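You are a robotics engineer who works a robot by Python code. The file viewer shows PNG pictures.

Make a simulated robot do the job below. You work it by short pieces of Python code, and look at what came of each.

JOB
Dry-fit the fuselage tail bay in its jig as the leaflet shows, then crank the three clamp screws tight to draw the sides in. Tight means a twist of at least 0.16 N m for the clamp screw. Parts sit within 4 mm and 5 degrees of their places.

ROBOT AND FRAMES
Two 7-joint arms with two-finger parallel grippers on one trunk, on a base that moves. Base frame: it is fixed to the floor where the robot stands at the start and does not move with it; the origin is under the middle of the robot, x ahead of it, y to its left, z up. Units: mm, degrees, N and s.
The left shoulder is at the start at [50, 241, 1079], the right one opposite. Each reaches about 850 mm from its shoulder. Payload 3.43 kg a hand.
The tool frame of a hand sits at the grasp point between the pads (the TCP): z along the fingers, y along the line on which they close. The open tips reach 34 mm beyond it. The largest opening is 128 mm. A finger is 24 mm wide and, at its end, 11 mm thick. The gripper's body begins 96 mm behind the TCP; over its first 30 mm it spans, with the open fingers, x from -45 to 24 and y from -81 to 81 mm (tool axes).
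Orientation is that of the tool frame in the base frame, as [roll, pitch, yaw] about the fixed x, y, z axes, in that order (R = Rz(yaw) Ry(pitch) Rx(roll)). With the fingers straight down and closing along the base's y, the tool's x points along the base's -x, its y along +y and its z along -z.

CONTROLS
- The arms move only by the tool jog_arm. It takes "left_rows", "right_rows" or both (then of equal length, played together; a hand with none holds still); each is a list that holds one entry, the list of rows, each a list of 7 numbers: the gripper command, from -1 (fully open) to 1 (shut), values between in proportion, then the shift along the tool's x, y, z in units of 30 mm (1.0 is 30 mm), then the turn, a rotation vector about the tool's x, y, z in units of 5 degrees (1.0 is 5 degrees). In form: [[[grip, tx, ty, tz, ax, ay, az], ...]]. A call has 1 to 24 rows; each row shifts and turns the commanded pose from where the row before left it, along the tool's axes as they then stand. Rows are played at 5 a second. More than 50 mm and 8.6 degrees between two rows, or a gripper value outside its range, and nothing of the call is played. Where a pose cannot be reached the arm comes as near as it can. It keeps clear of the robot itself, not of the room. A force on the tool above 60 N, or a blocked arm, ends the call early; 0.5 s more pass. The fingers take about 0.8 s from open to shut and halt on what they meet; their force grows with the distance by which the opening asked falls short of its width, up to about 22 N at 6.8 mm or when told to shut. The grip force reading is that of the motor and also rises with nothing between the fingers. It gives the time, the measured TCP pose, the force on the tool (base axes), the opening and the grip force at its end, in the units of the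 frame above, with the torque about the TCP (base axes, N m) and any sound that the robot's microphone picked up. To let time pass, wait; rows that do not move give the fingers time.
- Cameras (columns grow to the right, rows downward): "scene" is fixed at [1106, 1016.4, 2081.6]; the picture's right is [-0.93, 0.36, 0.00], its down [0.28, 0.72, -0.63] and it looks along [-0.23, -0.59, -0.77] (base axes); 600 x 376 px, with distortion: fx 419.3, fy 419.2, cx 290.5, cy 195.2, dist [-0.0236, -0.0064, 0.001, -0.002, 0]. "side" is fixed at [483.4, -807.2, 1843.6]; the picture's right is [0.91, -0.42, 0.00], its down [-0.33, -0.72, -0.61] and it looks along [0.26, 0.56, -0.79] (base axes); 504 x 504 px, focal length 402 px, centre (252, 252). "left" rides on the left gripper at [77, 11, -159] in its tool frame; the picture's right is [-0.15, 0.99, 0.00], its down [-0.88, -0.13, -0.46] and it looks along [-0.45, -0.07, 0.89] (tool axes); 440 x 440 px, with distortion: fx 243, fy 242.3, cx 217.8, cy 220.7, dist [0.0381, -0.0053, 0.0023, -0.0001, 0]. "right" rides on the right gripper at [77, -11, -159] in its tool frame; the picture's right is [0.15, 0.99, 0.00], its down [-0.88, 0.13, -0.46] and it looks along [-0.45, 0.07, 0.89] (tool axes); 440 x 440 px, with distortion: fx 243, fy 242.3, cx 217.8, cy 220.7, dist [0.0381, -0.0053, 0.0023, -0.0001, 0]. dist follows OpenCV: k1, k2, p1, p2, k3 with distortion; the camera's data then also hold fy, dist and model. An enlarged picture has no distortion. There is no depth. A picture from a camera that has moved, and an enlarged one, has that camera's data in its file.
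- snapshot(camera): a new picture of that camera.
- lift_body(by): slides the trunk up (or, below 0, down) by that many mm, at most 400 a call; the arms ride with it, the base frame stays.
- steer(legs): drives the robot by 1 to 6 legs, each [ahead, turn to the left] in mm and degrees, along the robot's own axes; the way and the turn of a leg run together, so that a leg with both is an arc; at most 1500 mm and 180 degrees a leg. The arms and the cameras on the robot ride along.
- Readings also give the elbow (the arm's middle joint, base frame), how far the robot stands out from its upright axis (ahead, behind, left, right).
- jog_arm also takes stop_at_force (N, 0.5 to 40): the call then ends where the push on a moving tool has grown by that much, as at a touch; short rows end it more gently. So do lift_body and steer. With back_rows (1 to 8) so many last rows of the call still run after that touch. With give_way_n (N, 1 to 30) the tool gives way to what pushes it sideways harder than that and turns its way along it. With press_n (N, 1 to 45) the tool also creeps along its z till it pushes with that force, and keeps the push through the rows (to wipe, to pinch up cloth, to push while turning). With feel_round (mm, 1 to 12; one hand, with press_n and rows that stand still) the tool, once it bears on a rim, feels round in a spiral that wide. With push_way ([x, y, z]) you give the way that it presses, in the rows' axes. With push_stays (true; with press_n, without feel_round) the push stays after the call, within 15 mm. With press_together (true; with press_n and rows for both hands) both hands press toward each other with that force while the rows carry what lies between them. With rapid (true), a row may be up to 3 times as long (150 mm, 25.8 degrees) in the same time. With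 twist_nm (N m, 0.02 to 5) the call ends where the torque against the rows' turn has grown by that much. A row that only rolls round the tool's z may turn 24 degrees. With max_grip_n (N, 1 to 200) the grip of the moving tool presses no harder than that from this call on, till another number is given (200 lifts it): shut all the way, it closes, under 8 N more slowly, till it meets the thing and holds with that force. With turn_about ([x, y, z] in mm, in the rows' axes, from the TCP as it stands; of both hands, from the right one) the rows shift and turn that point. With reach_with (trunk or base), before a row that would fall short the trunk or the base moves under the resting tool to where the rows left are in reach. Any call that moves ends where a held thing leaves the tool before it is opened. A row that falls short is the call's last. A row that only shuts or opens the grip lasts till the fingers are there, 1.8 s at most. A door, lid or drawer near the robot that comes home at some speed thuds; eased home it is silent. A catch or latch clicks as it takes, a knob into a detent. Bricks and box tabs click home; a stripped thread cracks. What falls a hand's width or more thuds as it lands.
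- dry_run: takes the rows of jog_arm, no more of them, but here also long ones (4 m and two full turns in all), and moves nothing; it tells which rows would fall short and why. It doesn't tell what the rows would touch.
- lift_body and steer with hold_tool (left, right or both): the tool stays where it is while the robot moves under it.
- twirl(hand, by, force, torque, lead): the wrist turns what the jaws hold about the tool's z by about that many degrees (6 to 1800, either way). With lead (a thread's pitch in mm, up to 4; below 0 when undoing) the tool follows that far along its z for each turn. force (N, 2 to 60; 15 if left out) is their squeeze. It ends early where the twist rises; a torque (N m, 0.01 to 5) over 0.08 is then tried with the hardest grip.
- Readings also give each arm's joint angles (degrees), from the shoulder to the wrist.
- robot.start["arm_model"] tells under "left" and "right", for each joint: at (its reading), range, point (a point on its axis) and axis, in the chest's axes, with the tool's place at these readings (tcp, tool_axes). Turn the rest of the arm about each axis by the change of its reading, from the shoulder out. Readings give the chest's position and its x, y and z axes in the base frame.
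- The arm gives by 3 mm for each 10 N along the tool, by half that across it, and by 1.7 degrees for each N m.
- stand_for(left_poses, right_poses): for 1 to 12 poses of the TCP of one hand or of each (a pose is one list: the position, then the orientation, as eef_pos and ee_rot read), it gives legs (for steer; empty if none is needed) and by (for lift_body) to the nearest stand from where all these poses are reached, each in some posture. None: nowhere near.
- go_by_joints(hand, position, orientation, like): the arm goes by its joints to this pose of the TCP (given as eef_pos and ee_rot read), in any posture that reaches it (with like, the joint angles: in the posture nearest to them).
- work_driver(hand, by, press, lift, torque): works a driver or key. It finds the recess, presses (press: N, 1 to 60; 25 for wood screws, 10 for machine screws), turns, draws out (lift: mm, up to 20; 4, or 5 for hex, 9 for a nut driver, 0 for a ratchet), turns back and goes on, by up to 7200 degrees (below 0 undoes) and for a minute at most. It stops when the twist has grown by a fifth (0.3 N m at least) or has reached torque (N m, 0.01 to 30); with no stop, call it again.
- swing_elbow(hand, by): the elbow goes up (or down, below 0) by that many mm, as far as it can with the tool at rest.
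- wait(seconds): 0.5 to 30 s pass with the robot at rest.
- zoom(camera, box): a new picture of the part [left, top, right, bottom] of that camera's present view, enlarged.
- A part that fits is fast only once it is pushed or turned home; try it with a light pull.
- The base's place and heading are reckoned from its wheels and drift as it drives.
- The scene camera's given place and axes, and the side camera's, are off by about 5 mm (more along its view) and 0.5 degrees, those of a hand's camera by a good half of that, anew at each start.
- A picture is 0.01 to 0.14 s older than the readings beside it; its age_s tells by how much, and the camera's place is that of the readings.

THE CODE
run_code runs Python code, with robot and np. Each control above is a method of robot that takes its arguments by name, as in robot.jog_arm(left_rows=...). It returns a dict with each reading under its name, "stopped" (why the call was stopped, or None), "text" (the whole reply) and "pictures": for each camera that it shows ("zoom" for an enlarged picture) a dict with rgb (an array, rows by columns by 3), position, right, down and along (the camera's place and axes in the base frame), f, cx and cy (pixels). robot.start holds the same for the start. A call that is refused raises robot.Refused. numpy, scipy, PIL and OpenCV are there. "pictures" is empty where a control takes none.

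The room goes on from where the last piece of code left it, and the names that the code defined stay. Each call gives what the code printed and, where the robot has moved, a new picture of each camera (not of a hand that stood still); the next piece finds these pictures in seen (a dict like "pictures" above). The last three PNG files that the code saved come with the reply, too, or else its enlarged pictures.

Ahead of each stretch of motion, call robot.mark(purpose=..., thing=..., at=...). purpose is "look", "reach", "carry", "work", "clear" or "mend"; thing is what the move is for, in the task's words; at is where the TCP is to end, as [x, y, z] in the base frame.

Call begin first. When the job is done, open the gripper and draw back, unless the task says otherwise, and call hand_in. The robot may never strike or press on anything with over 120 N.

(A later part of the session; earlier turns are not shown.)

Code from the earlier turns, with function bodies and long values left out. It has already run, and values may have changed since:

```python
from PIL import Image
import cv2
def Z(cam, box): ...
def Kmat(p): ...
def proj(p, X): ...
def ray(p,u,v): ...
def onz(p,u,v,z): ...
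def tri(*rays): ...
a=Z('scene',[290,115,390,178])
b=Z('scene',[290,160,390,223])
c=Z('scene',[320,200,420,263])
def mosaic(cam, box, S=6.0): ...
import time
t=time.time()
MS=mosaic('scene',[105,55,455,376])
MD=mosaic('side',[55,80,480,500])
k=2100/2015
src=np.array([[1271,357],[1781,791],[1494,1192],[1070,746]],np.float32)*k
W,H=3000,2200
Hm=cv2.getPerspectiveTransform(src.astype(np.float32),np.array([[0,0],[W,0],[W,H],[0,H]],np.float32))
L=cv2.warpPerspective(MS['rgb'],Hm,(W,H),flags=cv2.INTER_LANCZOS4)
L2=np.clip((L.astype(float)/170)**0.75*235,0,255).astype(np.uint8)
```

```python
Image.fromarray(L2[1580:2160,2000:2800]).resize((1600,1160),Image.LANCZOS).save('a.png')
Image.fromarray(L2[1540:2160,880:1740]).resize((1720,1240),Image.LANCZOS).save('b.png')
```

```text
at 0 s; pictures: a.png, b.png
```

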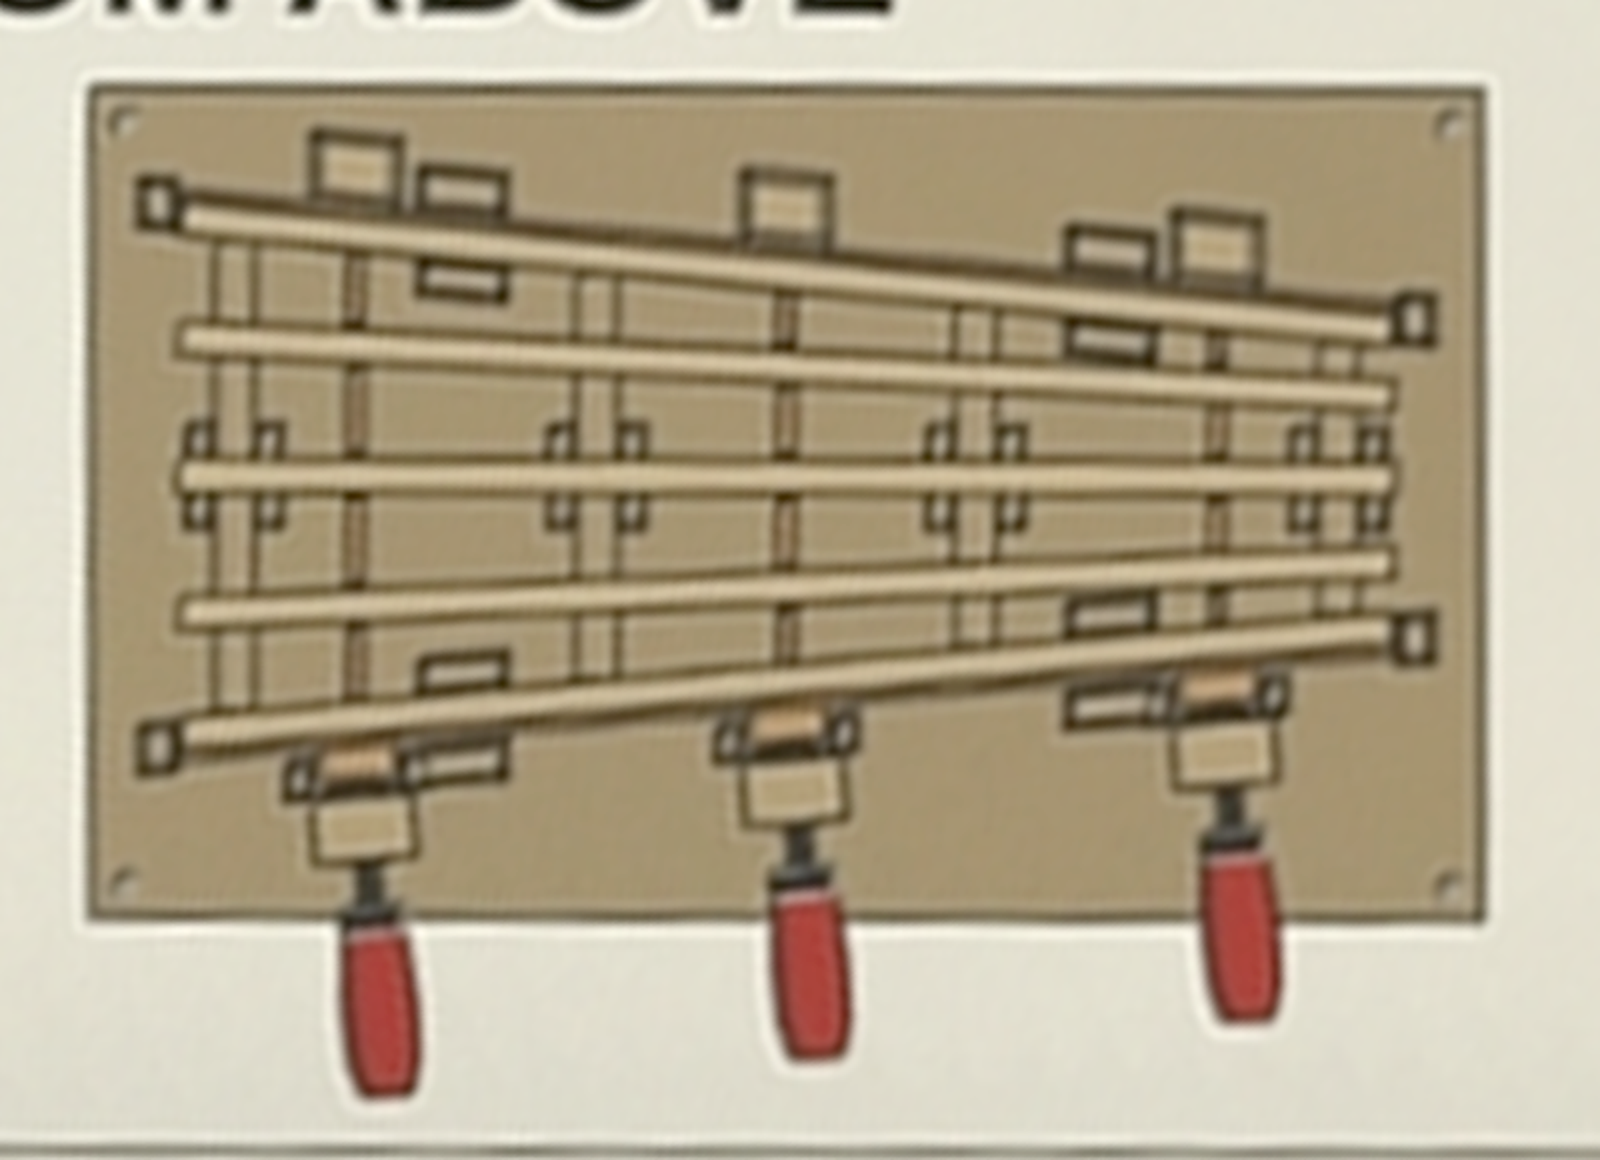

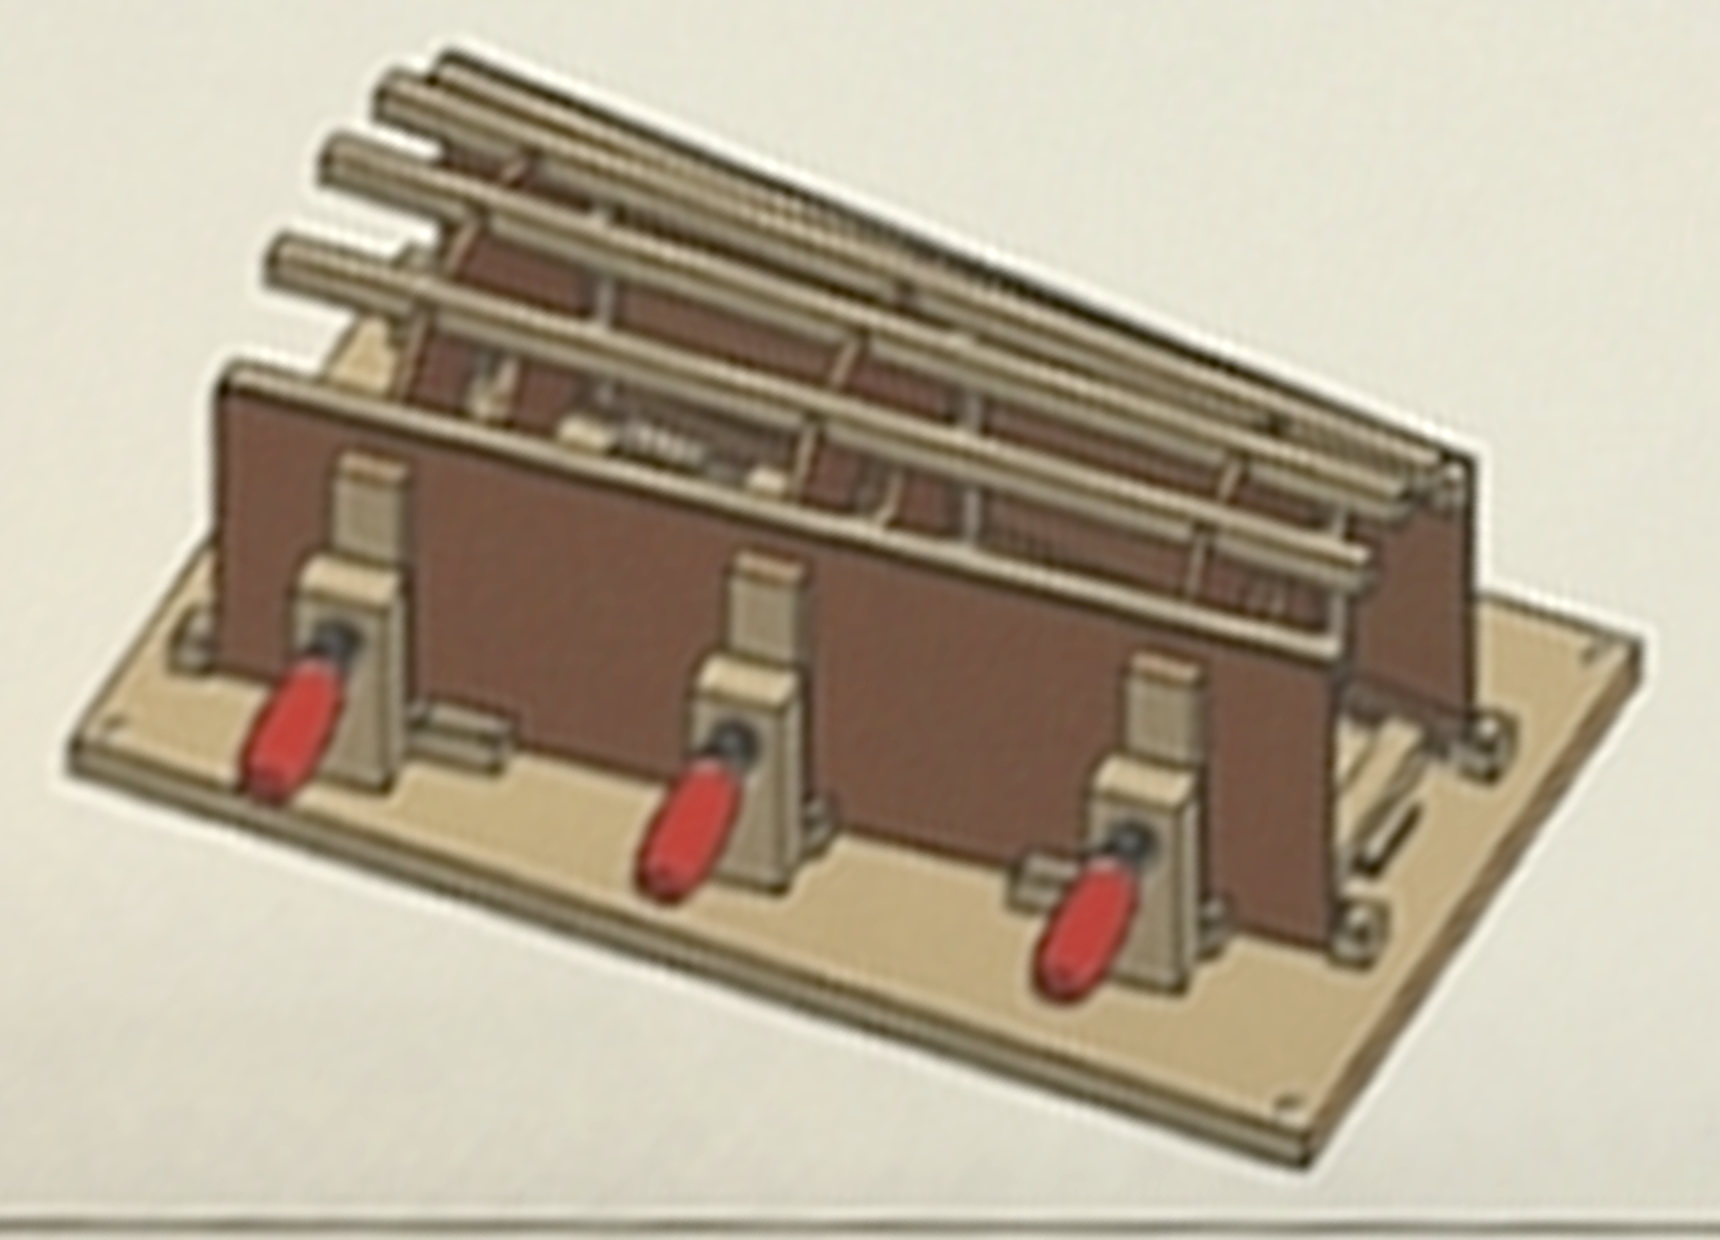

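```python
ks=2100/2015; kd=2550/1932
np.set_printoptions(precision=1,suppress=True,linewidth=160)
def T2(s,d):
    return tri(ray(MS,s[0]*ks,s[1]*ks),ray(MD,d[0]*kd,d[1]*kd))
pts={'A':((384,641),(1372,703)),'B':((753,467),(1057,929)),'C':((1196,940),(594,486)),
'tableFR':((45,434),(1917,983)),'tableNR':((852,100),(1078,1803)),'tableFL':((1003,1845),(739,116)),
'screw1':((188,392),(1672,737)),'screw3':((255,484),(1527,634)),
'sideA_top_R':((881,88),(961,1273)),'sideB_top_far':((1251,1494),(589,36)),'sideB_top_near':((1944,998),(49,252)),
'leafTL':((1271,357),(440,478)),'leafBL':((1070,746),(695,660))}
for n,(s,d) in pts.items():
    X,e=T2(s,d); print(n,X,np.array(e))
```

```text
A [1128.9 -203.8  878.9] [0.4 0.4]
B [ 844.1 -277.2  879.5] [1.6 1.6]
C [712.6 229.6 879.6] [1. 1.]
tableFR [1324.  -529.5  857.2] [0.5 0.5]
tableNR [ 627.6 -709.1  859.8] [2.6 2.6]
tableFL [1009.3  678.9  859.6] [1.4 1.4]
screw1 [1205.1 -371.6  988.5] [0.6 0.6]
screw3 [1178.  -265.   987.4] [0.3 0.3]
sideA_top_R [ 661.6 -503.3 1010.4] [2. 2.]
sideB_top_far [ 859.   616.5 1010.2] [0.6 0.6]
sideB_top_near [ 396.6  497.9 1012.1] [1.1 1.1]
leafTL [ 577.7    7.7 1125.5] [2.2 2.2]
leafBL [722.5  43.2 864.8] [1.5 1.5]
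at 0 s; pictures: none, as the robot has not moved
```

```python
for n,c in (('a','scene'),('b','side')):
    im=robot.start['pictures'][c]['rgb']
    Image.fromarray(im).resize((im.shape[1]*2,im.shape[0]*2),Image.LANCZOS).save(n+'.png')
```

```text
at 0 s; pictures: a.png, b.png
```

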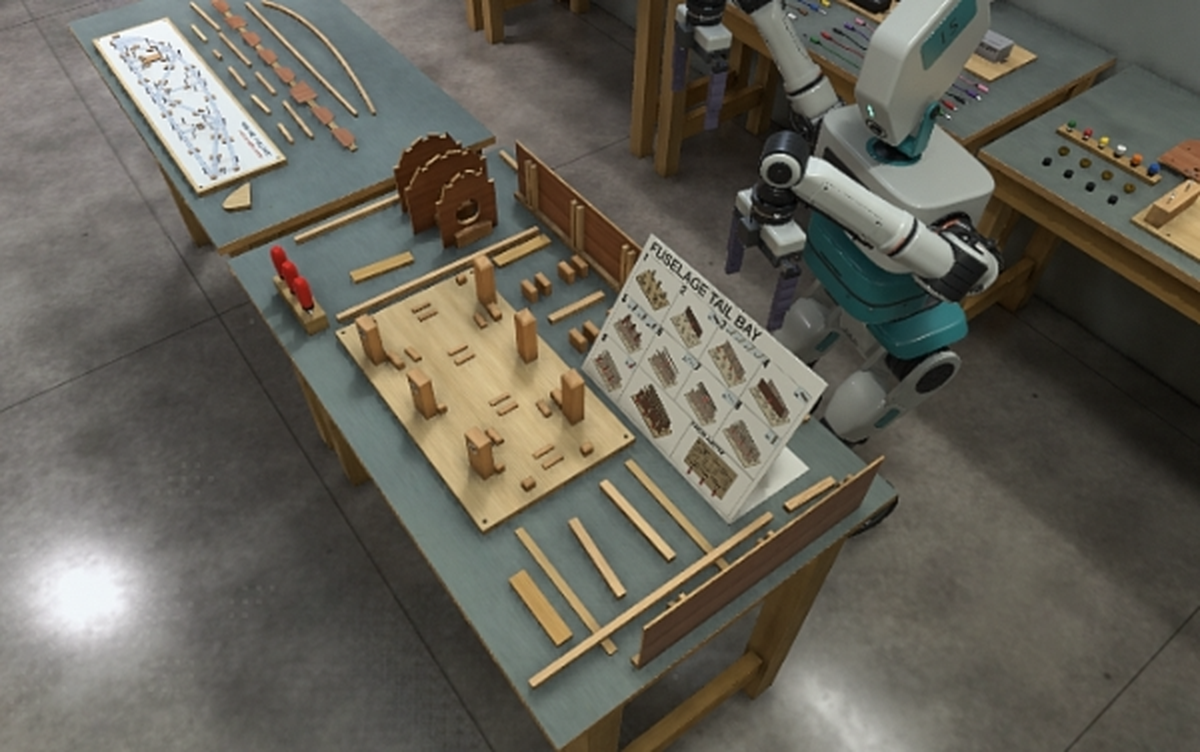

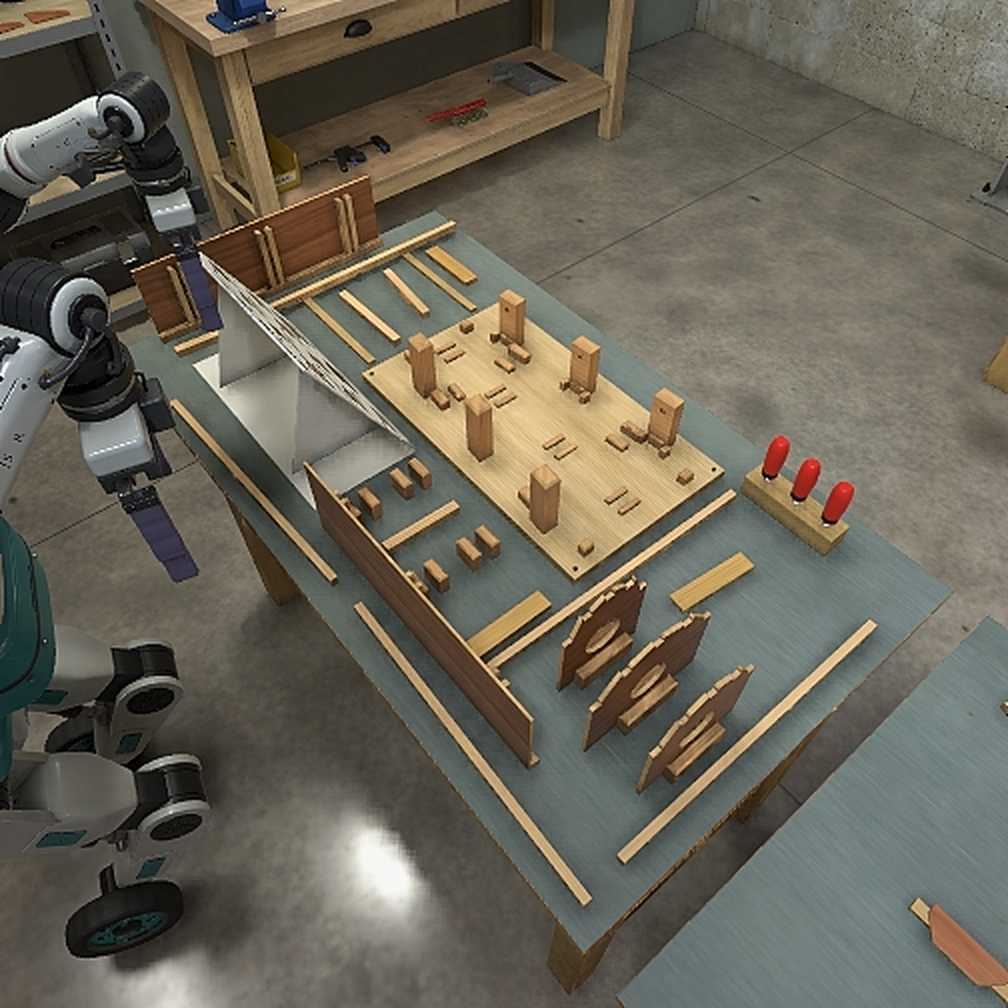

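```python
from scipy.spatial.transform import Rotation as Rot
from scipy.optimize import least_squares
from PIL import ImageDraw, ImageFont
FONT=ImageFont.load_default(size=14)
def Rz(a): return Rot.from_euler('z',a,degrees=True).as_matrix()
def Rx(a): return Rot.from_euler('x',a,degrees=True).as_matrix()
def Ry(a): return Rot.from_euler('y',a,degrees=True).as_matrix()
A_,B_,C_=[T2(*pts[k])[0] for k in 'ABC']
ang0=np.degrees(np.arctan2(-(C_-B_)[0],(C_-B_)[1])); O0=(A_+C_)/2; O0[2]=0
print(ang0,O0, np.degrees(np.arctan2((A_-B_)[1],(A_-B_)[0])))
def camT(p,R,t):
    q=dict(p); q['position']=R@np.array(p['position'])+t
    for k in ('right','down','along'): q[k]=R@np.array(p[k])
    return q
R0=Rz(-ang0); t0=-R0@O0
WS=camT(MS,R0,t0); WD=camT(MD,R0,t0)
def plane_view(p,O,U,V,ur,vr,s=2.0,grid=20,lab=None,gamma=0.8):
    us=ur[0]+np.sign(ur[1]-ur[0])*(np.arange(int(abs(ur[1]-ur[0])*s)))/s
    vs=vr[0]+np.sign(vr[1]-vr[0])*(np.arange(int(abs(vr[1]-vr[0])*s)))/s
    uu,vv=np.meshgrid(us,vs)
    X=np.array(O,float)+uu.reshape(-1,1)*np.array(U,float)+vv.reshape(-1,1)*np.array(V,float)
    px=proj(p,X).astype(np.float32).reshape(uu.shape+(2,))
    im=cv2.remap(p['rgb'],px[...,0],px[...,1],cv2.INTER_CUBIC)
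    im=(255*(im/255.)**gamma).astype(np.uint8)
    I=Image.fromarray(im); d=ImageDraw.Draw(I,'RGBA')
    if grid:
        lab=lab or grid
        for u in np.arange(np.ceil(min(ur)/grid)*grid,max(ur),grid):
            x=abs(u-ur[0])*s; d.line([(x,0),(x,I.size[1])],fill=(0,255,255,70))
            if abs(u/lab-round(u/lab))<1e-6: d.text((x+2,2),'%d'%u,fill=(255,255,0,255),font=FONT)
        for v in np.arange(np.ceil(min(vr)/grid)*grid,max(vr),grid):
            y=abs(v-vr[0])*s; d.line([(0,y),(I.size[0],y)],fill=(0,255,255,70))
            if abs(v/lab-round(v/lab))<1e-6: d.text((2,y+2),'%d'%v,fill=(255,255,0,255),font=FONT)
    return I
def top(p,z,yr,xr,**k):  # columns: +y ; rows: +x (as seen from the far side, like the leaflet)
    return plane_view(p,[0,0,z],[0,1,0],[1,0,0],yr,xr,**k)
top(WS,872,(-660,660),(-490,280),s=1.4,grid=50).save('a.png')
top(WD,872,(-660,660),(-490,280),s=1.4,grid=50).save('b.png')
print('robot in W',t0, 'cams',WS['position'],WD['position'])
```

```text
14.536043077192842 [920.8  12.9   0. ] 14.463557209716358
robot in W [-894.6  218.6    0. ] cams [ 431.1  924.9 2081.6] [-629.2 -684.1 1843.6]
at 0 s; pictures: a.png, b.png
```

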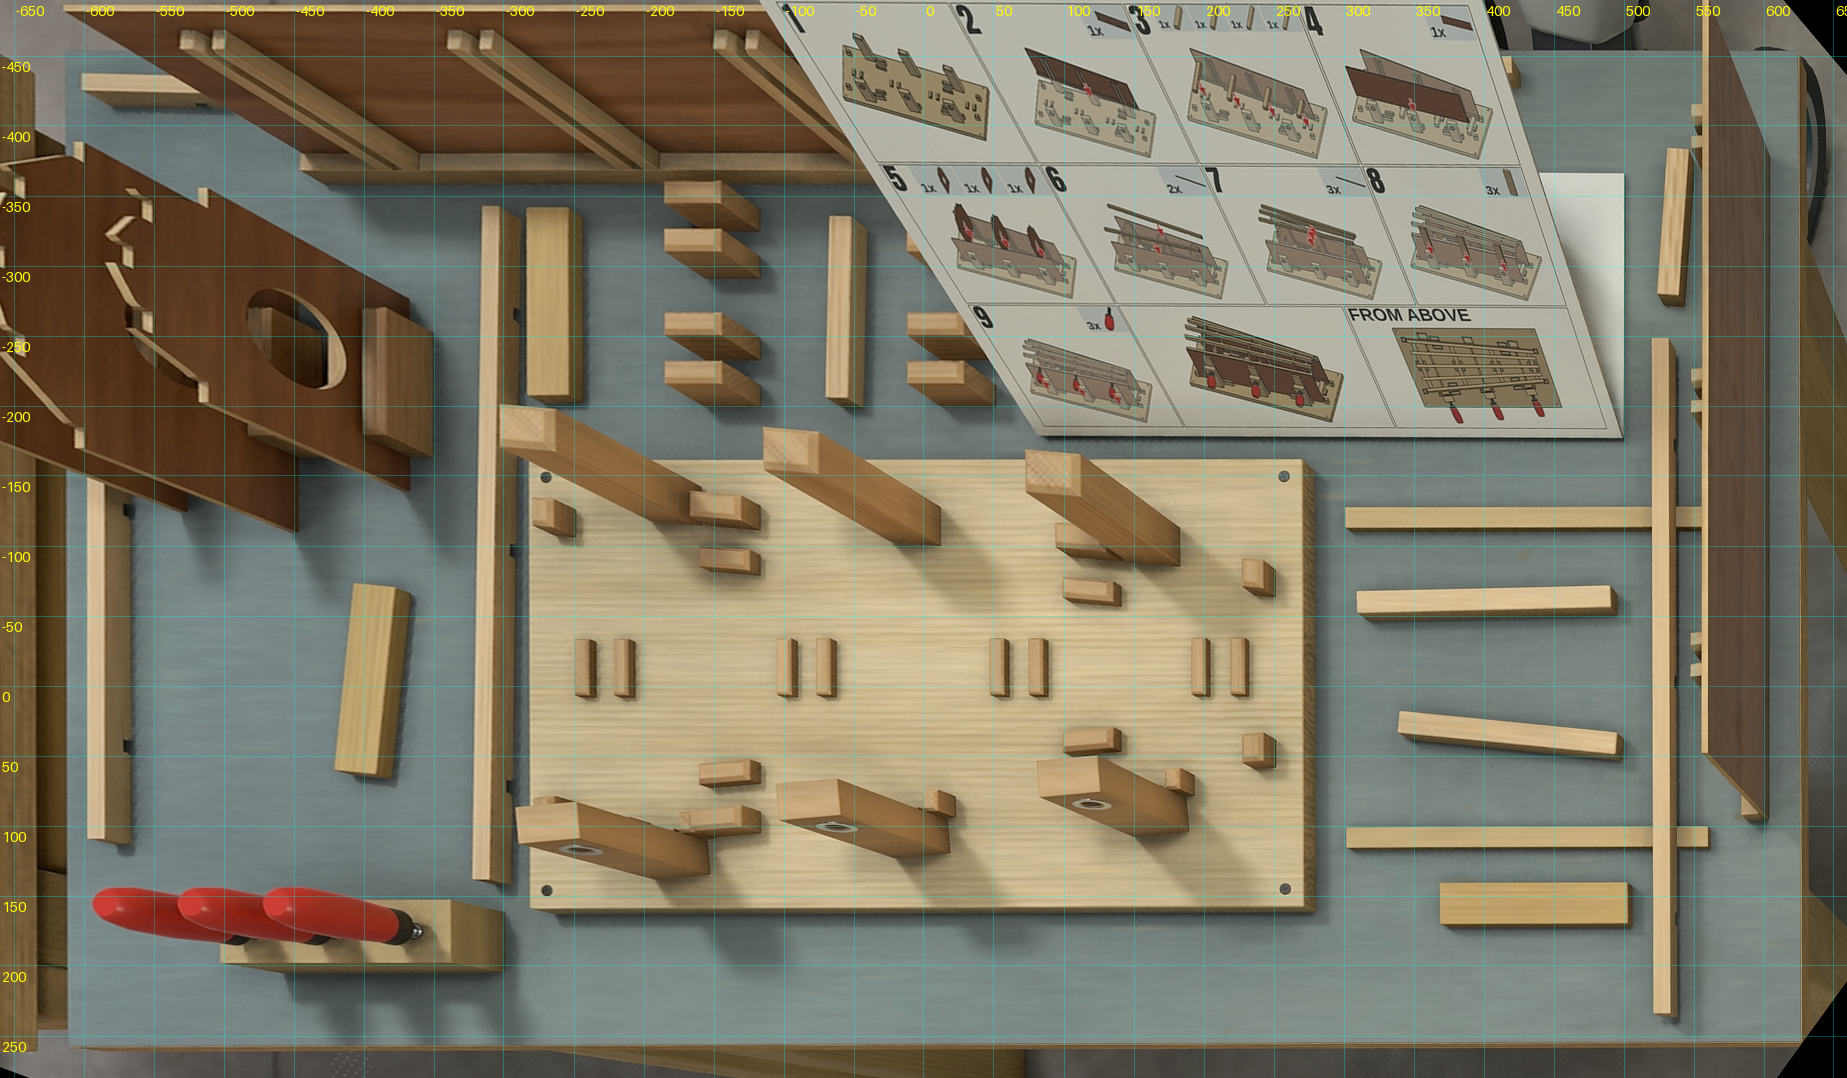

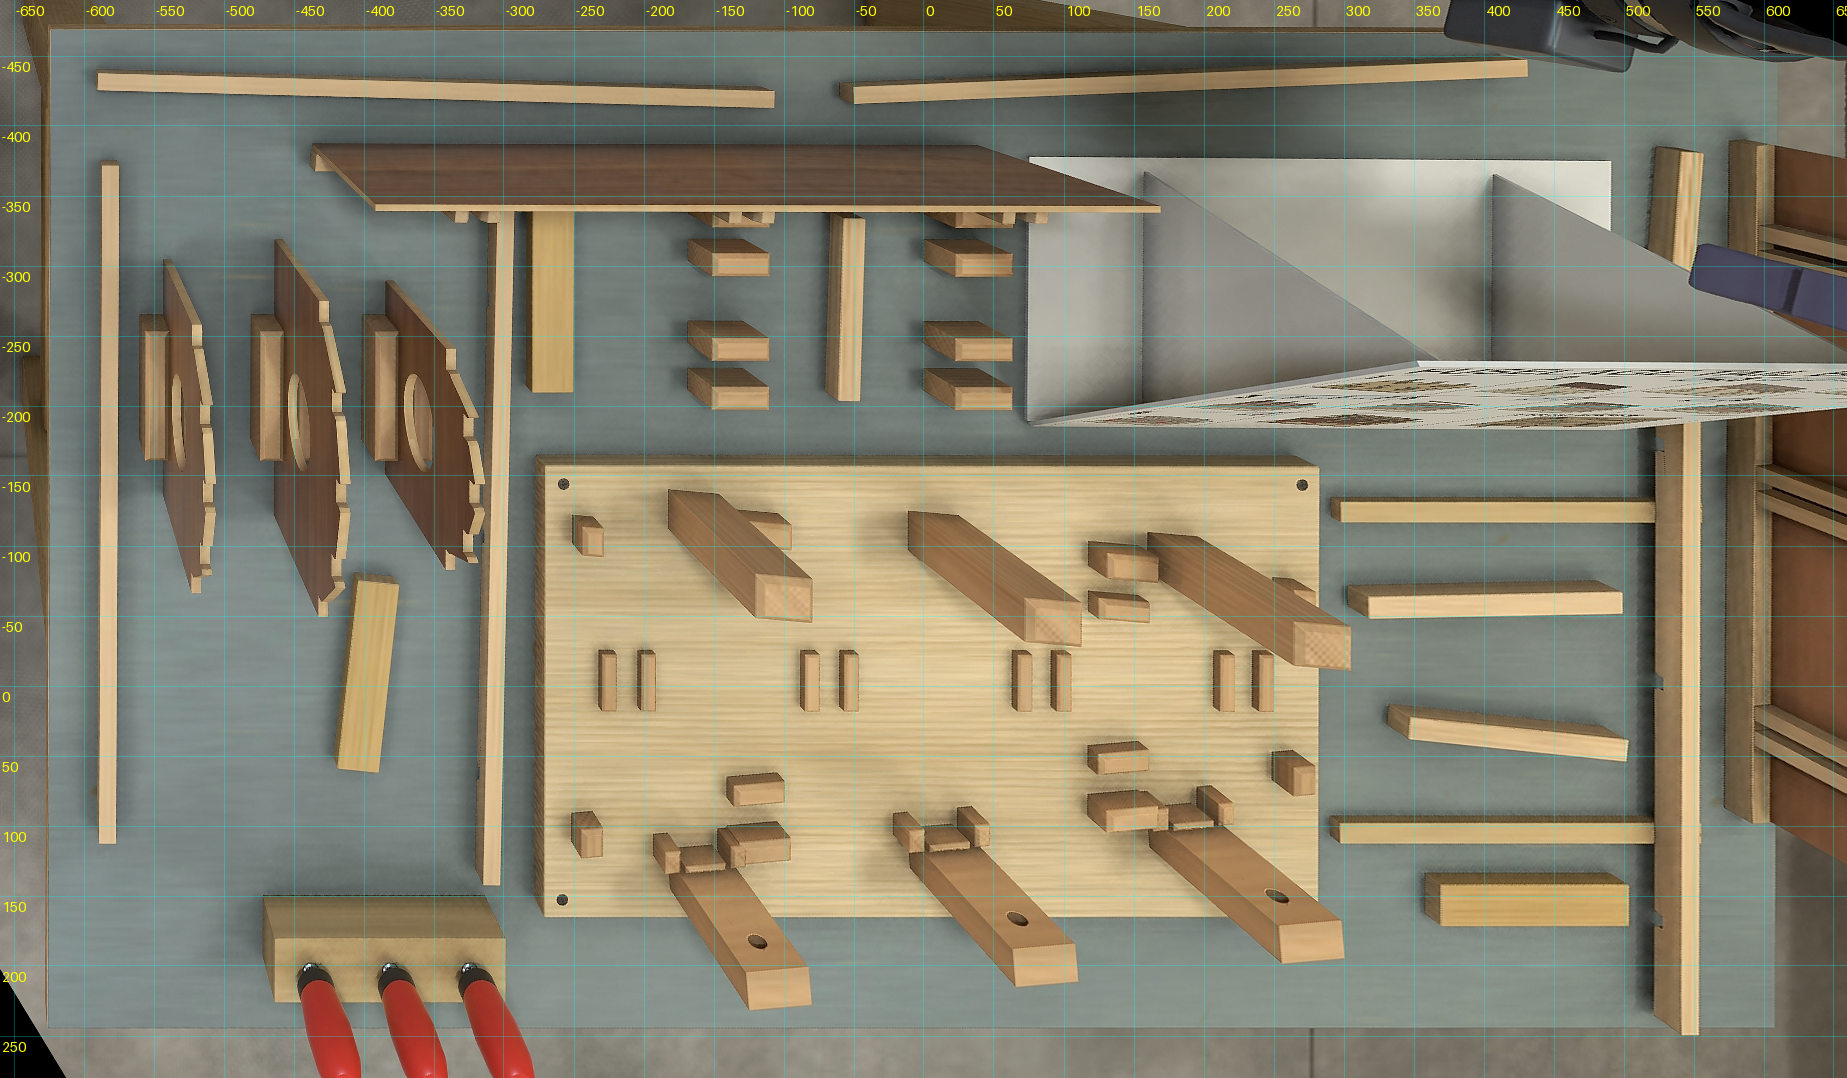

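```python
from scipy.ndimage import map_coordinates, gaussian_filter
def mkbox(c,size,R=np.eye(3)): return (np.array(c,float),np.array(size,float)/2,np.array(R,float))
def box_edges(b,sel=None):
    c,h,R=b; E=[]
    for ax in range(3):
        i,j=[k for k in range(3) if k!=ax]
        for si in (-1,1):
            for sj in (-1,1):
                if sel is not None and not sel(ax,{i:si,j:sj}): continue
                m=c+R[:,i]*si*h[i]+R[:,j]*sj*h[j]
                E.append((m-R[:,ax]*h[ax],m+R[:,ax]*h[ax],R[:,i]*si,R[:,j]*sj))
    return E
def occluded(o,P,boxes,eps=0.4):
    occ=np.zeros(len(P),bool)
    for c,h,R in boxes:
        a=(o-c)@R; d=(P-o)@R; hh=h-eps
        with np.errstate(divide='ignore',invalid='ignore'):
            t1=(-hh-a)/d; t2=(hh-a)/d
        tn=np.minimum(t1,t2).max(1); tf=np.maximum(t1,t2).min(1)
        occ|=(tn<tf)&(tn<1-1e-4)&(tf>0)
    return occ
def fimg(p):
    if '_f' not in p: p['_f']=cv2.GaussianBlur(np.sqrt(p['rgb'].astype(np.float32)/255)*255,(0,0),0.7)
    return p['_f']
def sample_edges(E,step=6):
    idx=[];ts=[]
    for i,e in enumerate(E):
        L=np.linalg.norm(e[1]-e[0]); n=max(2,int(L/step))
        for t in (np.arange(n)+0.5)/n*(1-2*min(0.25,1.5/L))+min(0.25,1.5/L): idx.append(i); ts.append(t)
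    return np.array(idx),np.array(ts)
def epts(E,idx,ts):
    P0=np.array([e[0] for e in E]); P1=np.array([e[1] for e in E])
    return P0[idx]+(P1-P0)[idx]*ts[:,None], (P1-P0)[idx]
def visible(p,E,idx,ts,occ):
    P,D=epts(E,idx,ts); o=np.array(p['position'])
    N1=np.array([e[2] for e in E])[idx]; N2=np.array([e[3] for e in E])[idx]
    v=o-P; v/=np.linalg.norm(v,axis=1)[:,None]
    vis=((N1*v).sum(1)>0.02)|((N2*v).sum(1)>0.02)
    vis&=~occluded(o,P,occ)
    px=proj(p,P); H,W=p['rgb'].shape[:2]
    vis&=(px[:,0]>8)&(px[:,0]<W-8)&(px[:,1]>8)&(px[:,1]<H-8)&((P-o)@np.array(p['along'])>20)
    return vis
def find_edges(p,P,D,r,minG=4):
    px=proj(p,P); d=proj(p,P+D/np.linalg.norm(D,axis=1)[:,None])-px; d/=np.linalg.norm(d,axis=1)[:,None]
    n=np.stack([-d[:,1],d[:,0]],1)
    s=np.arange(-r-1,r+1.01,0.5); a=np.array([-2,-1,0,1,2.])
    Q=px[:,None,None,:]+s[None,:,None,None]*n[:,None,None,:]+a[None,None,:,None]*d[:,None,None,:]
    Q=Q.astype(np.float32)
    v=cv2.remap(fimg(p),Q[...,0].reshape(len(P),-1),Q[...,1].reshape(len(P),-1),cv2.INTER_LINEAR).reshape(len(P),len(s),len(a),3).mean(2)
    g=np.linalg.norm(v[:,2:]-v[:,:-2],axis=2); ss=s[1:-1]
    pk=(g[:,1:-1]>=g[:,:-2])&(g[:,1:-1]>g[:,2:])
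    sc=np.where(pk,g[:,1:-1]*np.exp(-0.5*(ss[1:-1]/(r*0.7))**2),0)
    j=sc.argmax(1)+1; i=np.arange(len(P))
    g0,g1,g2=g[i,j-1],g[i,j],g[i,j+1]
    off=ss[j]+0.5*np.clip(0.5*(g0-g2)/(g0-2*g1+g2-1e-9),-1,1)
    ok=(sc.max(1)>0)&(g1>minG)
    return px+off[:,None]*n,n,ok
def fit(model,x0,cams,occ=(),rs=(8,4,2.5,2),sig=None,step=6,camfn=None,verbose=True,extra=None):
    # model(x)->(edges, boxes)
    x=np.array(x0,float); x0=x.copy()
    E,Bx=model(x); idx,ts=sample_edges(E,step)
    for r in rs:
        E,Bx=model(x); P,D=epts(E,idx,ts); obs=[]
        cs=camfn(x) if camfn else cams
        for p in cs:
            vis=visible(p,E,idx,ts,list(occ)+list(Bx)); ii=np.where(vis)[0]
            if len(ii)==0: obs.append((ii,np.zeros((0,2)),np.zeros((0,2)))); continue
            q,n,ok=find_edges(p,P[ii],D[ii],r); obs.append((ii[ok],q[ok],n[ok]))
        def res(x):
            E,_=model(x); P,_=epts(E,idx,ts); cs=camfn(x) if camfn else cams
            out=[((proj(p,P[ii])-q)*n).sum(1) for p,(ii,q,n) in zip(cs,obs) if len(ii)]
            if sig is not None: out.append((x-x0)/np.array(sig,float)*0.5)
            if extra: out.append(extra(x,cs))
            return np.concatenate(out)
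        s=least_squares(res,x,loss='soft_l1' if r>3 else 'cauchy',f_scale=max(0.5,r/5),x_scale=1.0); x=s.x
    if verbose: print('n',[len(o[0]) for o in obs],'med|res| %.2f'%np.median(np.abs(s.fun)),'inl %.2f'%np.mean(np.abs(s.fun)<1))
    return x
def overlay(p,boxes,center=None,half=None,scale=3,occ=(),E=None,gamma=0.8,col=(0,255,255)):
    if E is None:
        E=[e for b in boxes for e in box_edges(b)]
    idx,ts=sample_edges(E,2.0); P,_=epts(E,idx,ts)
    vis=visible(p,E,idx,ts,list(occ)+list(boxes)); px=proj(p,P)
    if center is None:
        lo=px.min(0)-20; hi=px.max(0)+20
    else:
        c=proj(p,center)[0]; lo=c-np.array(half); hi=c+np.array(half)
    lo=np.maximum(lo,0).astype(int); hi=np.minimum(hi,p['rgb'].shape[1::-1]).astype(int)
    im=p['rgb'][lo[1]:hi[1],lo[0]:hi[0]]; im=(255*(im/255.)**gamma).astype(np.uint8)
    im=cv2.resize(im,None,fx=scale,fy=scale,interpolation=cv2.INTER_CUBIC)
    for q in px[vis]:
        u,v=(q-lo+0.5)*scale-0.5
        cv2.rectangle(im,(int(round(u)),int(round(v))),(int(round(u)),int(round(v))),col,-1)
        if scale>=3: cv2.circle(im,(int(round(u)),int(round(v))),1,col,-1)
    return im
def sheet(ims,name,cols=None):
    ims=[np.array(i) for i in ims]; cols=cols or len(ims); rows=[]
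    for k in range(0,len(ims),cols):
        r=ims[k:k+cols]; h=max(i.shape[0] for i in r)
        rows.append(np.hstack([np.pad(i,((0,h-i.shape[0]+4),(0,4),(0,0))) for i in r]))
    w=max(r.shape[1] for r in rows)
    Image.fromarray(np.vstack([np.pad(r,((0,0),(0,w-r.shape[1]),(0,0))) for r in rows])).save(name)
def W2(s,d): 
    X,e=tri(ray(WS,s[0]*ks,s[1]*ks),ray(WD,d[0]*kd,d[1]*kd)); return X,np.array(e)
for n,(s,d) in pts.items(): print(n,*W2(s,d))
print(onz(WS,791*ks,1184*ks,879))
for s in [(1222,943),(785,1213),(360,638)]: print('jig corner',onz(WS,s[0]*ks,s[1]*ks,879))
print('table NL',onz(WS,1987*ks,1107*ks,859))
```

```text
A [ 147.1 -262.   878.9] [0.4 0.4]
B [-147.1 -261.6  879.5] [1.6 1.6]
C [-147.1  262.   879.6] [1. 1.]
tableFR [ 254.1 -626.2  857.2] [0.5 0.5]
tableNR [-465.  -625.3  859.8] [2.6 2.6]
tableFL [252.8 622.5 859.6] [1.4 1.4]
screw1 [ 178.7 -443.6  988.5] [0.6 0.6]
screw3 [ 179.2 -333.6  987.4] [0.3 0.3]
sideA_top_R [-380.5 -434.6 1010.4] [2. 2.]
sideB_top_far [  91.6  599.8 1010.2] [0.6 0.6]
sideB_top_near [-385.7  601.  1012.1] [1.1 1.1]
leafTL [-333.4   81.1 1125.5] [2.2 2.2]
leafBL [-184.4   79.1  864.8] [1.5 1.5]
[146.2 261.6 879. ]
jig corner [-158.   272.3  879. ]
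jig corner [158.8 275.7 879. ]
jig corner [ 159.4 -274.4  879. ]
table NL [-461.3  622.2  859. ]
at 0 s; pictures: none, as the robot has not moved
```

```python
ZT=860.
def cam_adj(p,d):
    q=dict(p); R=Rot.from_rotvec(np.radians(d[3:6])).as_matrix()
    q['position']=np.array(p['position'])+d[:3]
    for k in ('right','down','along'): q[k]=R@np.array(p[k])
    return q
def ortho(p):
    M=np.array([p['right'],p['down'],p['along']]); u,s,vt=np.linalg.svd(M); M=u@vt
    p['right'],p['down'],p['along']=M; return p
for p in (WS,WD): ortho(p); fimg(p)
def panel(x,y,yaw,L,H,T,z0=ZT): return mkbox([x,y,z0+H/2],[T,L,H],Rz(yaw))
leaf_occ=[mkbox([-260,286,995],[6,420,300],Ry(-29.5)),mkbox([-270,286,900],[160,420,80])]
def calmodel(x):
    m=x[12:]
    tb=mkbox([(m[0]+m[1])/2,(m[2]+m[3])/2,ZT-15],[m[1]-m[0],m[3]-m[2],30],Rz(m[4]))
    jg=mkbox([0,0,ZT+m[7]/2],[m[5],m[6],m[7]])
    pa=panel(m[8],m[9],m[10],m[14],m[15],m[16]); pb=panel(m[11],m[12],m[13],m[14],m[15],m[16])
    topsel=lambda ax,s: s.get(2,0)==1
    nobot=lambda ax,s: s.get(2,0)!=-1
    E=box_edges(tb,topsel)+box_edges(jg,topsel)+box_edges(pa,nobot)+box_edges(pb,nobot)
    return E,[jg,pa,pb]
def blob(p,u,v,r=9):
    u0,v0=int(round(u)),int(round(v)); g=p['rgb'][v0-r:v0+r+1,u0-r:u0+r+1].astype(float)[...,0]
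    w=np.clip(np.median(np.r_[g[0],g[-1]])*0.7-g,0,25); yy,xx=np.mgrid[-r:r+1,-r:r+1]
    return np.array([u0+(w*xx).sum()/w.sum(),v0+(w*yy).sum()/w.sum()])
sS={k:blob(WS,v[0]*ks,v[1]*ks) for k,v in dict(A=(384,641),B=(753,467),C=(1196,940),D=(791,1184)).items()}
sD={k:blob(WD,v[0]*kd,v[1]*kd,11) for k,v in dict(A=(1372,703),B=(1057,929),C=(594,486)).items()}
print(sS,sD)
sg=dict(A=(1,-1),B=(-1,-1),C=(-1,1),D=(1,1))
def calextra(x,cs):
    m=x[12:]; out=[]
    for p,S in zip(cs,(sS,sD)):
        for k,q in S.items():
            out+=list((proj(p,[sg[k][0]*m[17],sg[k][1]*m[18],ZT+m[7]+0.3])[0]-q)*1.0)*6
    b=np.linalg.norm(cs[0]['position']-cs[1]['position']); b0=np.linalg.norm(WS['position']-WD['position'])
    out.append((b-b0)/5)
    return np.array(out)
x0=np.r_[np.zeros(12),-465,254,-625,623,0, 319,550,19, -382,-194,0,-147,600,90,481,150,4,147,262]
xc=fit(calmodel,x0,None,occ=leaf_occ,camfn=lambda x:[cam_adj(WS,x[:6]),cam_adj(WD,x[6:12])],extra=calextra,rs=(8,5,3,2),step=8,
       sig=[20]*3+[2]*3+[20]*3+[2]*3+[30]*19)
np.set_printoptions(precision=2)
print(xc[:6],xc[6:12],xc[12:],sep='\n')
CS=cam_adj(WS,xc[:6]); CD=cam_adj(WD,xc[6:12])
print(calextra(xc,[CS,CD]).reshape(-1)[:-1].reshape(-1,12)[:,:2])
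```

```text
{'A': array([399.6, 667.6]), 'B': array([786.2, 486.2]), 'C': array([1246.2,  979. ]), 'D': array([ 824. , 1233.9])} {'A': array([1810.7,  927.4]), 'B': array([1395.6, 1226.1]), 'C': array([784.4, 641.4])}
n [832, 935] med|res| 0.11 inl 0.98
[ 4.37 -5.27  4.44  0.25  0.06 -0.19]
[ 5.03 -3.98 -6.9   0.23 -0.01  0.17]
[-463.91  254.44 -623.79  623.99   -0.    318.85  548.68   18.23 -380.23 -195.81   -0.02 -146.92  600.09   89.76  479.    150.76    3.99  146.76  261.46]
[[ 0.12  0.22]
 [-1.83  0.68]
 [-0.12  0.32]
 [ 0.06  0.25]
 [-0.34  0.37]
 [-0.47  0.44]
 [-0.21  0.9 ]]
at 0 s; pictures: none, as the robot has not moved
```

```python
SC=1.002
for p in (CS,CD): p['position']=np.array([0,0,ZT])+(p['position']-np.array([0,0,ZT]))*SC
ZJ=878.
nobot=lambda ax,s: s.get(2,0)!=-1
OCC=leaf_occ+[panel(-381,-196.2,0,480,151,4),panel(-147.2,601.3,89.76,480,151,4),mkbox([0,0,869],[320,550,18]),
   mkbox([-212,-380,945],[165,6,170]),mkbox([-200,-460,945],[200,6,170]),mkbox([-212,-540,945],[180,6,170])]
def stickbox(x,z0=ZT): return mkbox([x[0],x[1],z0+x[5]/2],[x[3],x[4],x[5]],Rz(x[2]))
parts={}
init=dict(S1=[-428,-350,88.6,481,12,14],S2=[-434,185,92.2,481,12,14],S3=[-131,-585,0,481,12,14],S4=[-101,-307,-0.8,481,12,14],S5=[-5,533,0,481,12,14],
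 C1=[-269,-55,0,131,15,12],C2=[-331,536,-3,104,15,12],C3=[-60,402,91,182,15,12],C4=[33,420,84.3,157,15,12],
 K1=[-274,-267,0,135,30,10],K2=[-5,-396,-5.5,135,30,10],K3=[156,436,90,135,30,10])
ims=[]
for k,x0 in init.items():
    z0=ZT+(6 if k=='S5' else 0)
    def mdl(x):
        b=stickbox(x,z0); return box_edges(b),[b]
    print(k,end=' '); x=fit(mdl,x0,[CS,CD],occ=OCC,rs=(6,4,2.5,2),sig=[10,10,3,5,3,3],step=3); print('    ',x); parts[k]=x
    b=stickbox(x,z0)
    for p in (CS,CD):
        if k[0]!='S': ims.append(overlay(p,[b],b[0],(110,90),2,occ=OCC))
sheet(ims,'a.png',4)
```

```text
S1 n [77, 169] med|res| 0.10 inl 0.94
     [-426.53 -351.2    88.62  481.76   12.77   13.83]
S2 n [19, 500] med|res| 0.06 inl 0.96
     [-431.82  184.2    92.44  480.22   12.03   16.45]
S3 n [263, 503] med|res| 0.17 inl 0.95
     [-130.94 -583.18   -0.09  479.75   11.97   16.73]
S4 n [487, 439] med|res| 0.10 inl 0.89
     [-101.64 -306.93   -1.02  480.31   12.07   16.62]
S5 n [502, 371] med|res| 0.20 inl 0.73
     [ -2.47 531.88  -0.02 479.73  12.21  18.97]
C1 n [156, 156] med|res| 0.16 inl 0.81
     [-269.65  -56.45   -1.48  129.3    15.62   16.16]
C2 n [120, 55] med|res| 0.29 inl 0.91
     [-331.2   537.73   -4.18  103.08   15.64   13.45]
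C3 n [206, 207] med|res| 0.13 inl 0.71
     [-60.24 402.85  91.21 180.9   15.56  16.6 ]
C4 n [128, 155] med|res| 0.16 inl 0.77
     [ 32.74 419.64  84.22 155.79  10.83  16.68]
K1 n [173, 143] med|res| 0.19 inl 0.83
     [-276.31 -267.07    0.02  134.72   29.41   12.21]
K2 n [170, 147] med|res| 0.13 inl 0.87
     [  -6.47 -397.87   -6.04  134.49   29.57   12.14]
K3 n [172, 174] med|res| 0.22 inl 0.83
     [156.11 436.27  90.03 134.4   29.39  12.63]
at 0 s; pictures: a.png
```

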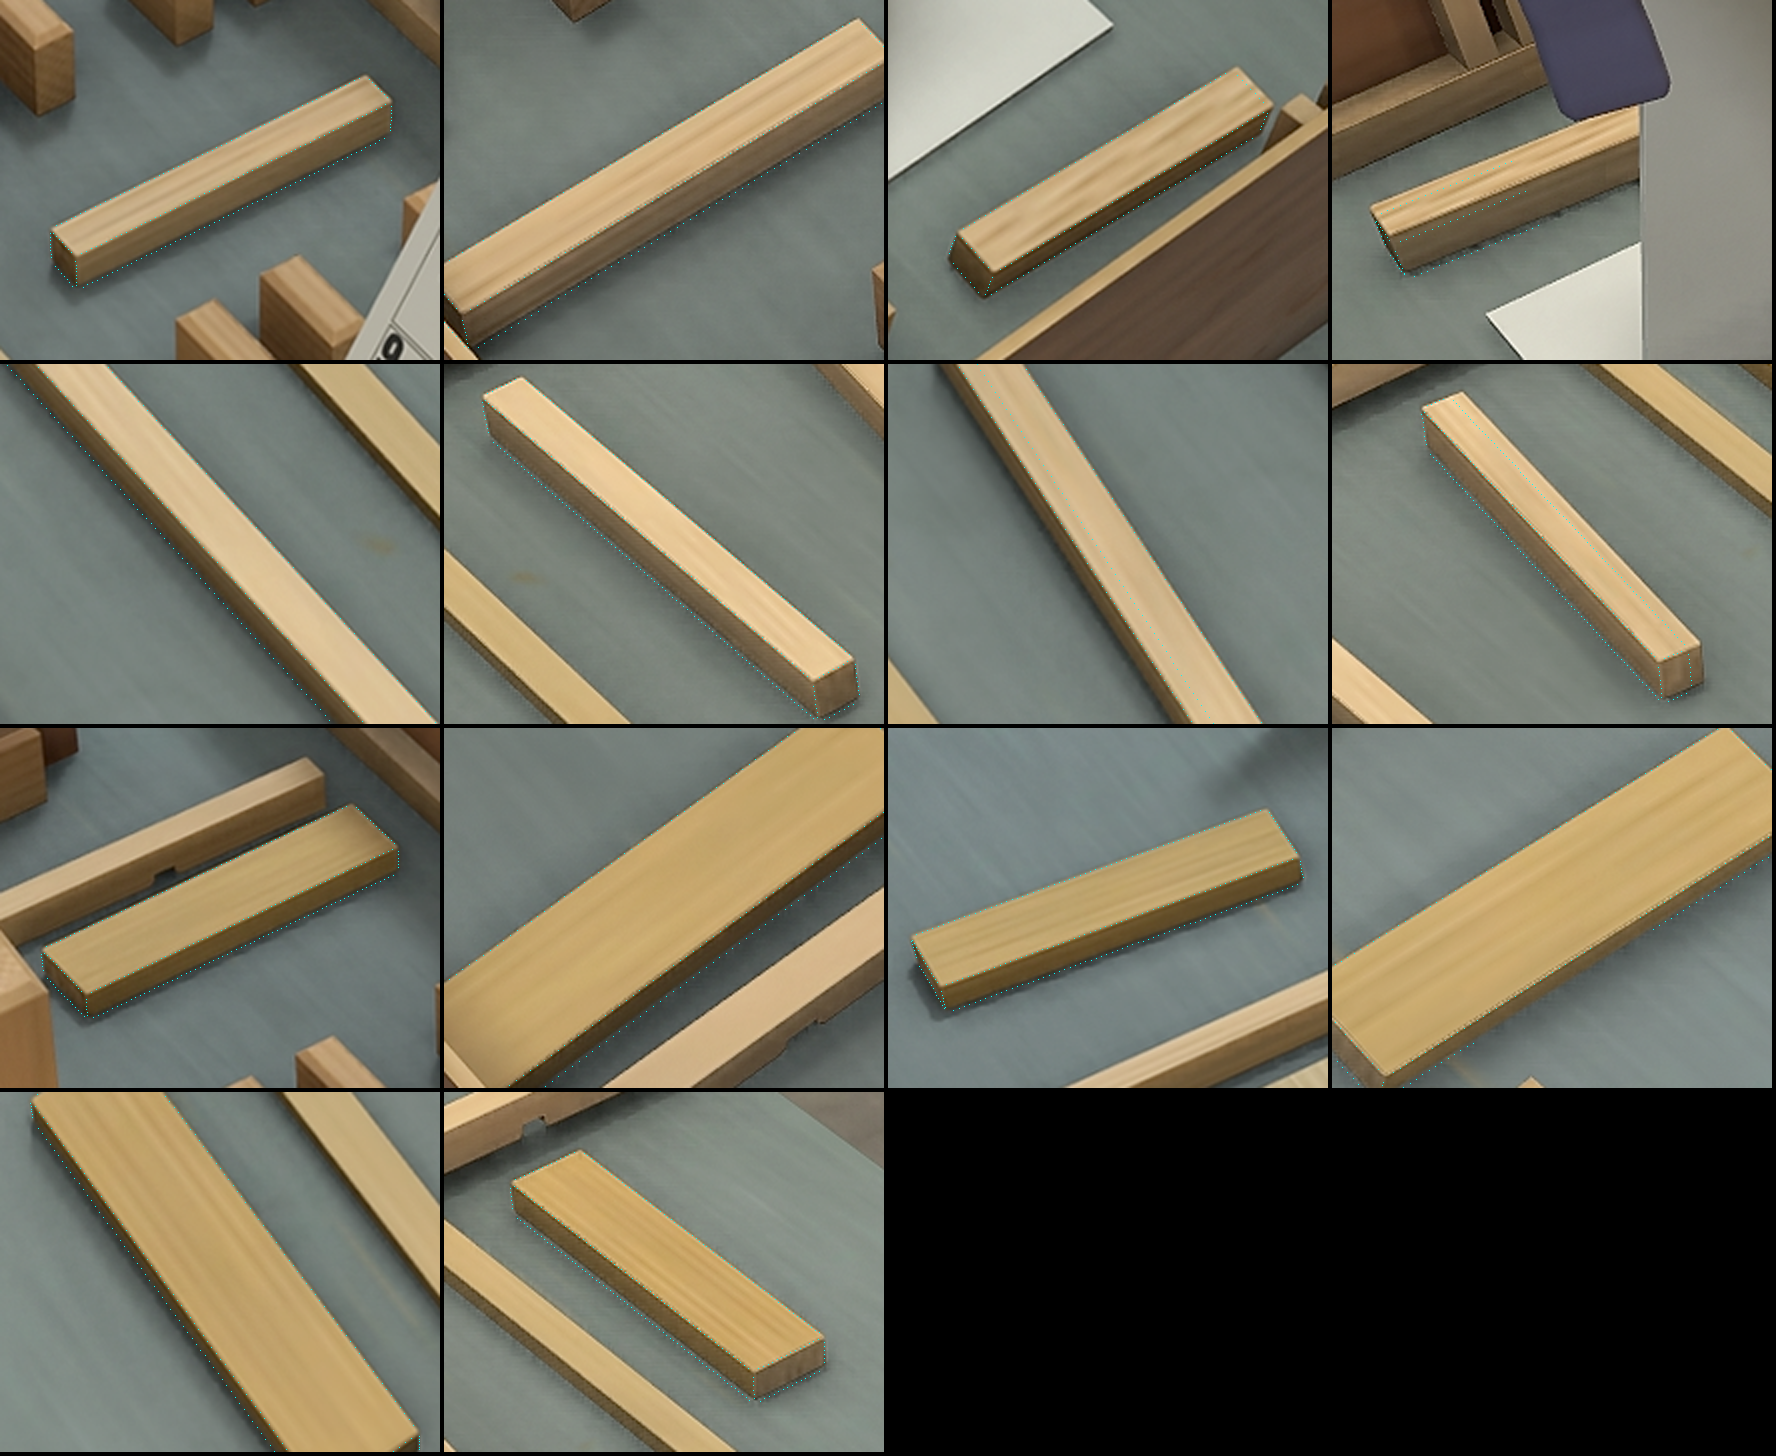

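```python
ZT=860.5
sec={'S':(12,16),'C':(15.7,15.7),'K':(29.6,11.8)}
PB={}
for k,x1 in parts.items():
    w,h=sec[k[0]]
    def bx(x): return mkbox([x[0],x[1],x[4]+h/2],[x[3],w,h],Rz(x[2]))
    def mdl(x):
        b=bx(x); return box_edges(b),[b]
    x0=np.r_[x1[:4],ZT+(8 if k=='S5' else 0)]
    if k=='C4': x0[0]=34
    print(k,end=' '); x=fit(mdl,x0,[CS,CD],occ=OCC,rs=(5,4,2.5,2),sig=[10,10,3,5,2],step=3); print('    ',x); PB[k]=bx(x)
ims=[]
for k in ['S1','S2','S3','S4','S5']:
    c,h,R=PB[k]
    for p in (CS,CD):
        s=np.sign((p['position']-c)@R[:,1])
        I=plane_view(p,c+s*h[1]*R[:,1],R[:,0],[0,0,1],(-250,250),(22,-20),s=3.6,grid=10,lab=50,gamma=0.6)
        ImageDraw.Draw(I).text((30,20),k+(' scene' if p is CS else ' side'),font=FONT,fill=(255,0,0)); ims.append(I)
sheet(ims,'a.png',1)
```

```text
S1 n [85, 498] med|res| 0.08 inl 0.98
     [-424.45 -352.32   88.62  479.95  861.  ]
S2 n [23, 503] med|res| 0.08 inl 0.98
     [-431.99  183.94   92.44  480.75  861.08]
S3 n [261, 500] med|res| 0.13 inl 0.93
     [-130.95 -583.19   -0.09  479.85  860.71]
S4 n [491, 444] med|res| 0.17 inl 0.96
     [-101.64 -306.98   -1.01  480.28  860.69]
S5 n [498, 405] med|res| 0.14 inl 1.00
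     [ -2.46 531.85  -0.02 479.81 869.1 ]
C1 n [159, 159] med|res| 0.19 inl 0.73
     [-269.66  -56.48   -1.46  129.32  860.58]
C2 n [131, 62] med|res| 0.28 inl 0.96
     [-330.45  538.58   -4.15  104.45  860.84]
C3 n [208, 210] med|res| 0.22 inl 0.98
     [-60.3  402.81  91.2  180.88 861.05]
C4 n [183, 183] med|res| 0.22 inl 0.98
     [ 35.02 419.46  84.19 155.76 861.17]
K1 n [167, 140] med|res| 0.18 inl 0.88
     [-276.28 -267.04    0.03  134.68  860.47]
K2 n [167, 146] med|res| 0.13 inl 0.92
     [  -6.45 -397.85   -6.05  134.48  860.36]
K3 n [167, 168] med|res| 0.17 inl 0.99
     [156.12 436.2   90.03 134.26 860.98]
at 0 s; pictures: a.png
```

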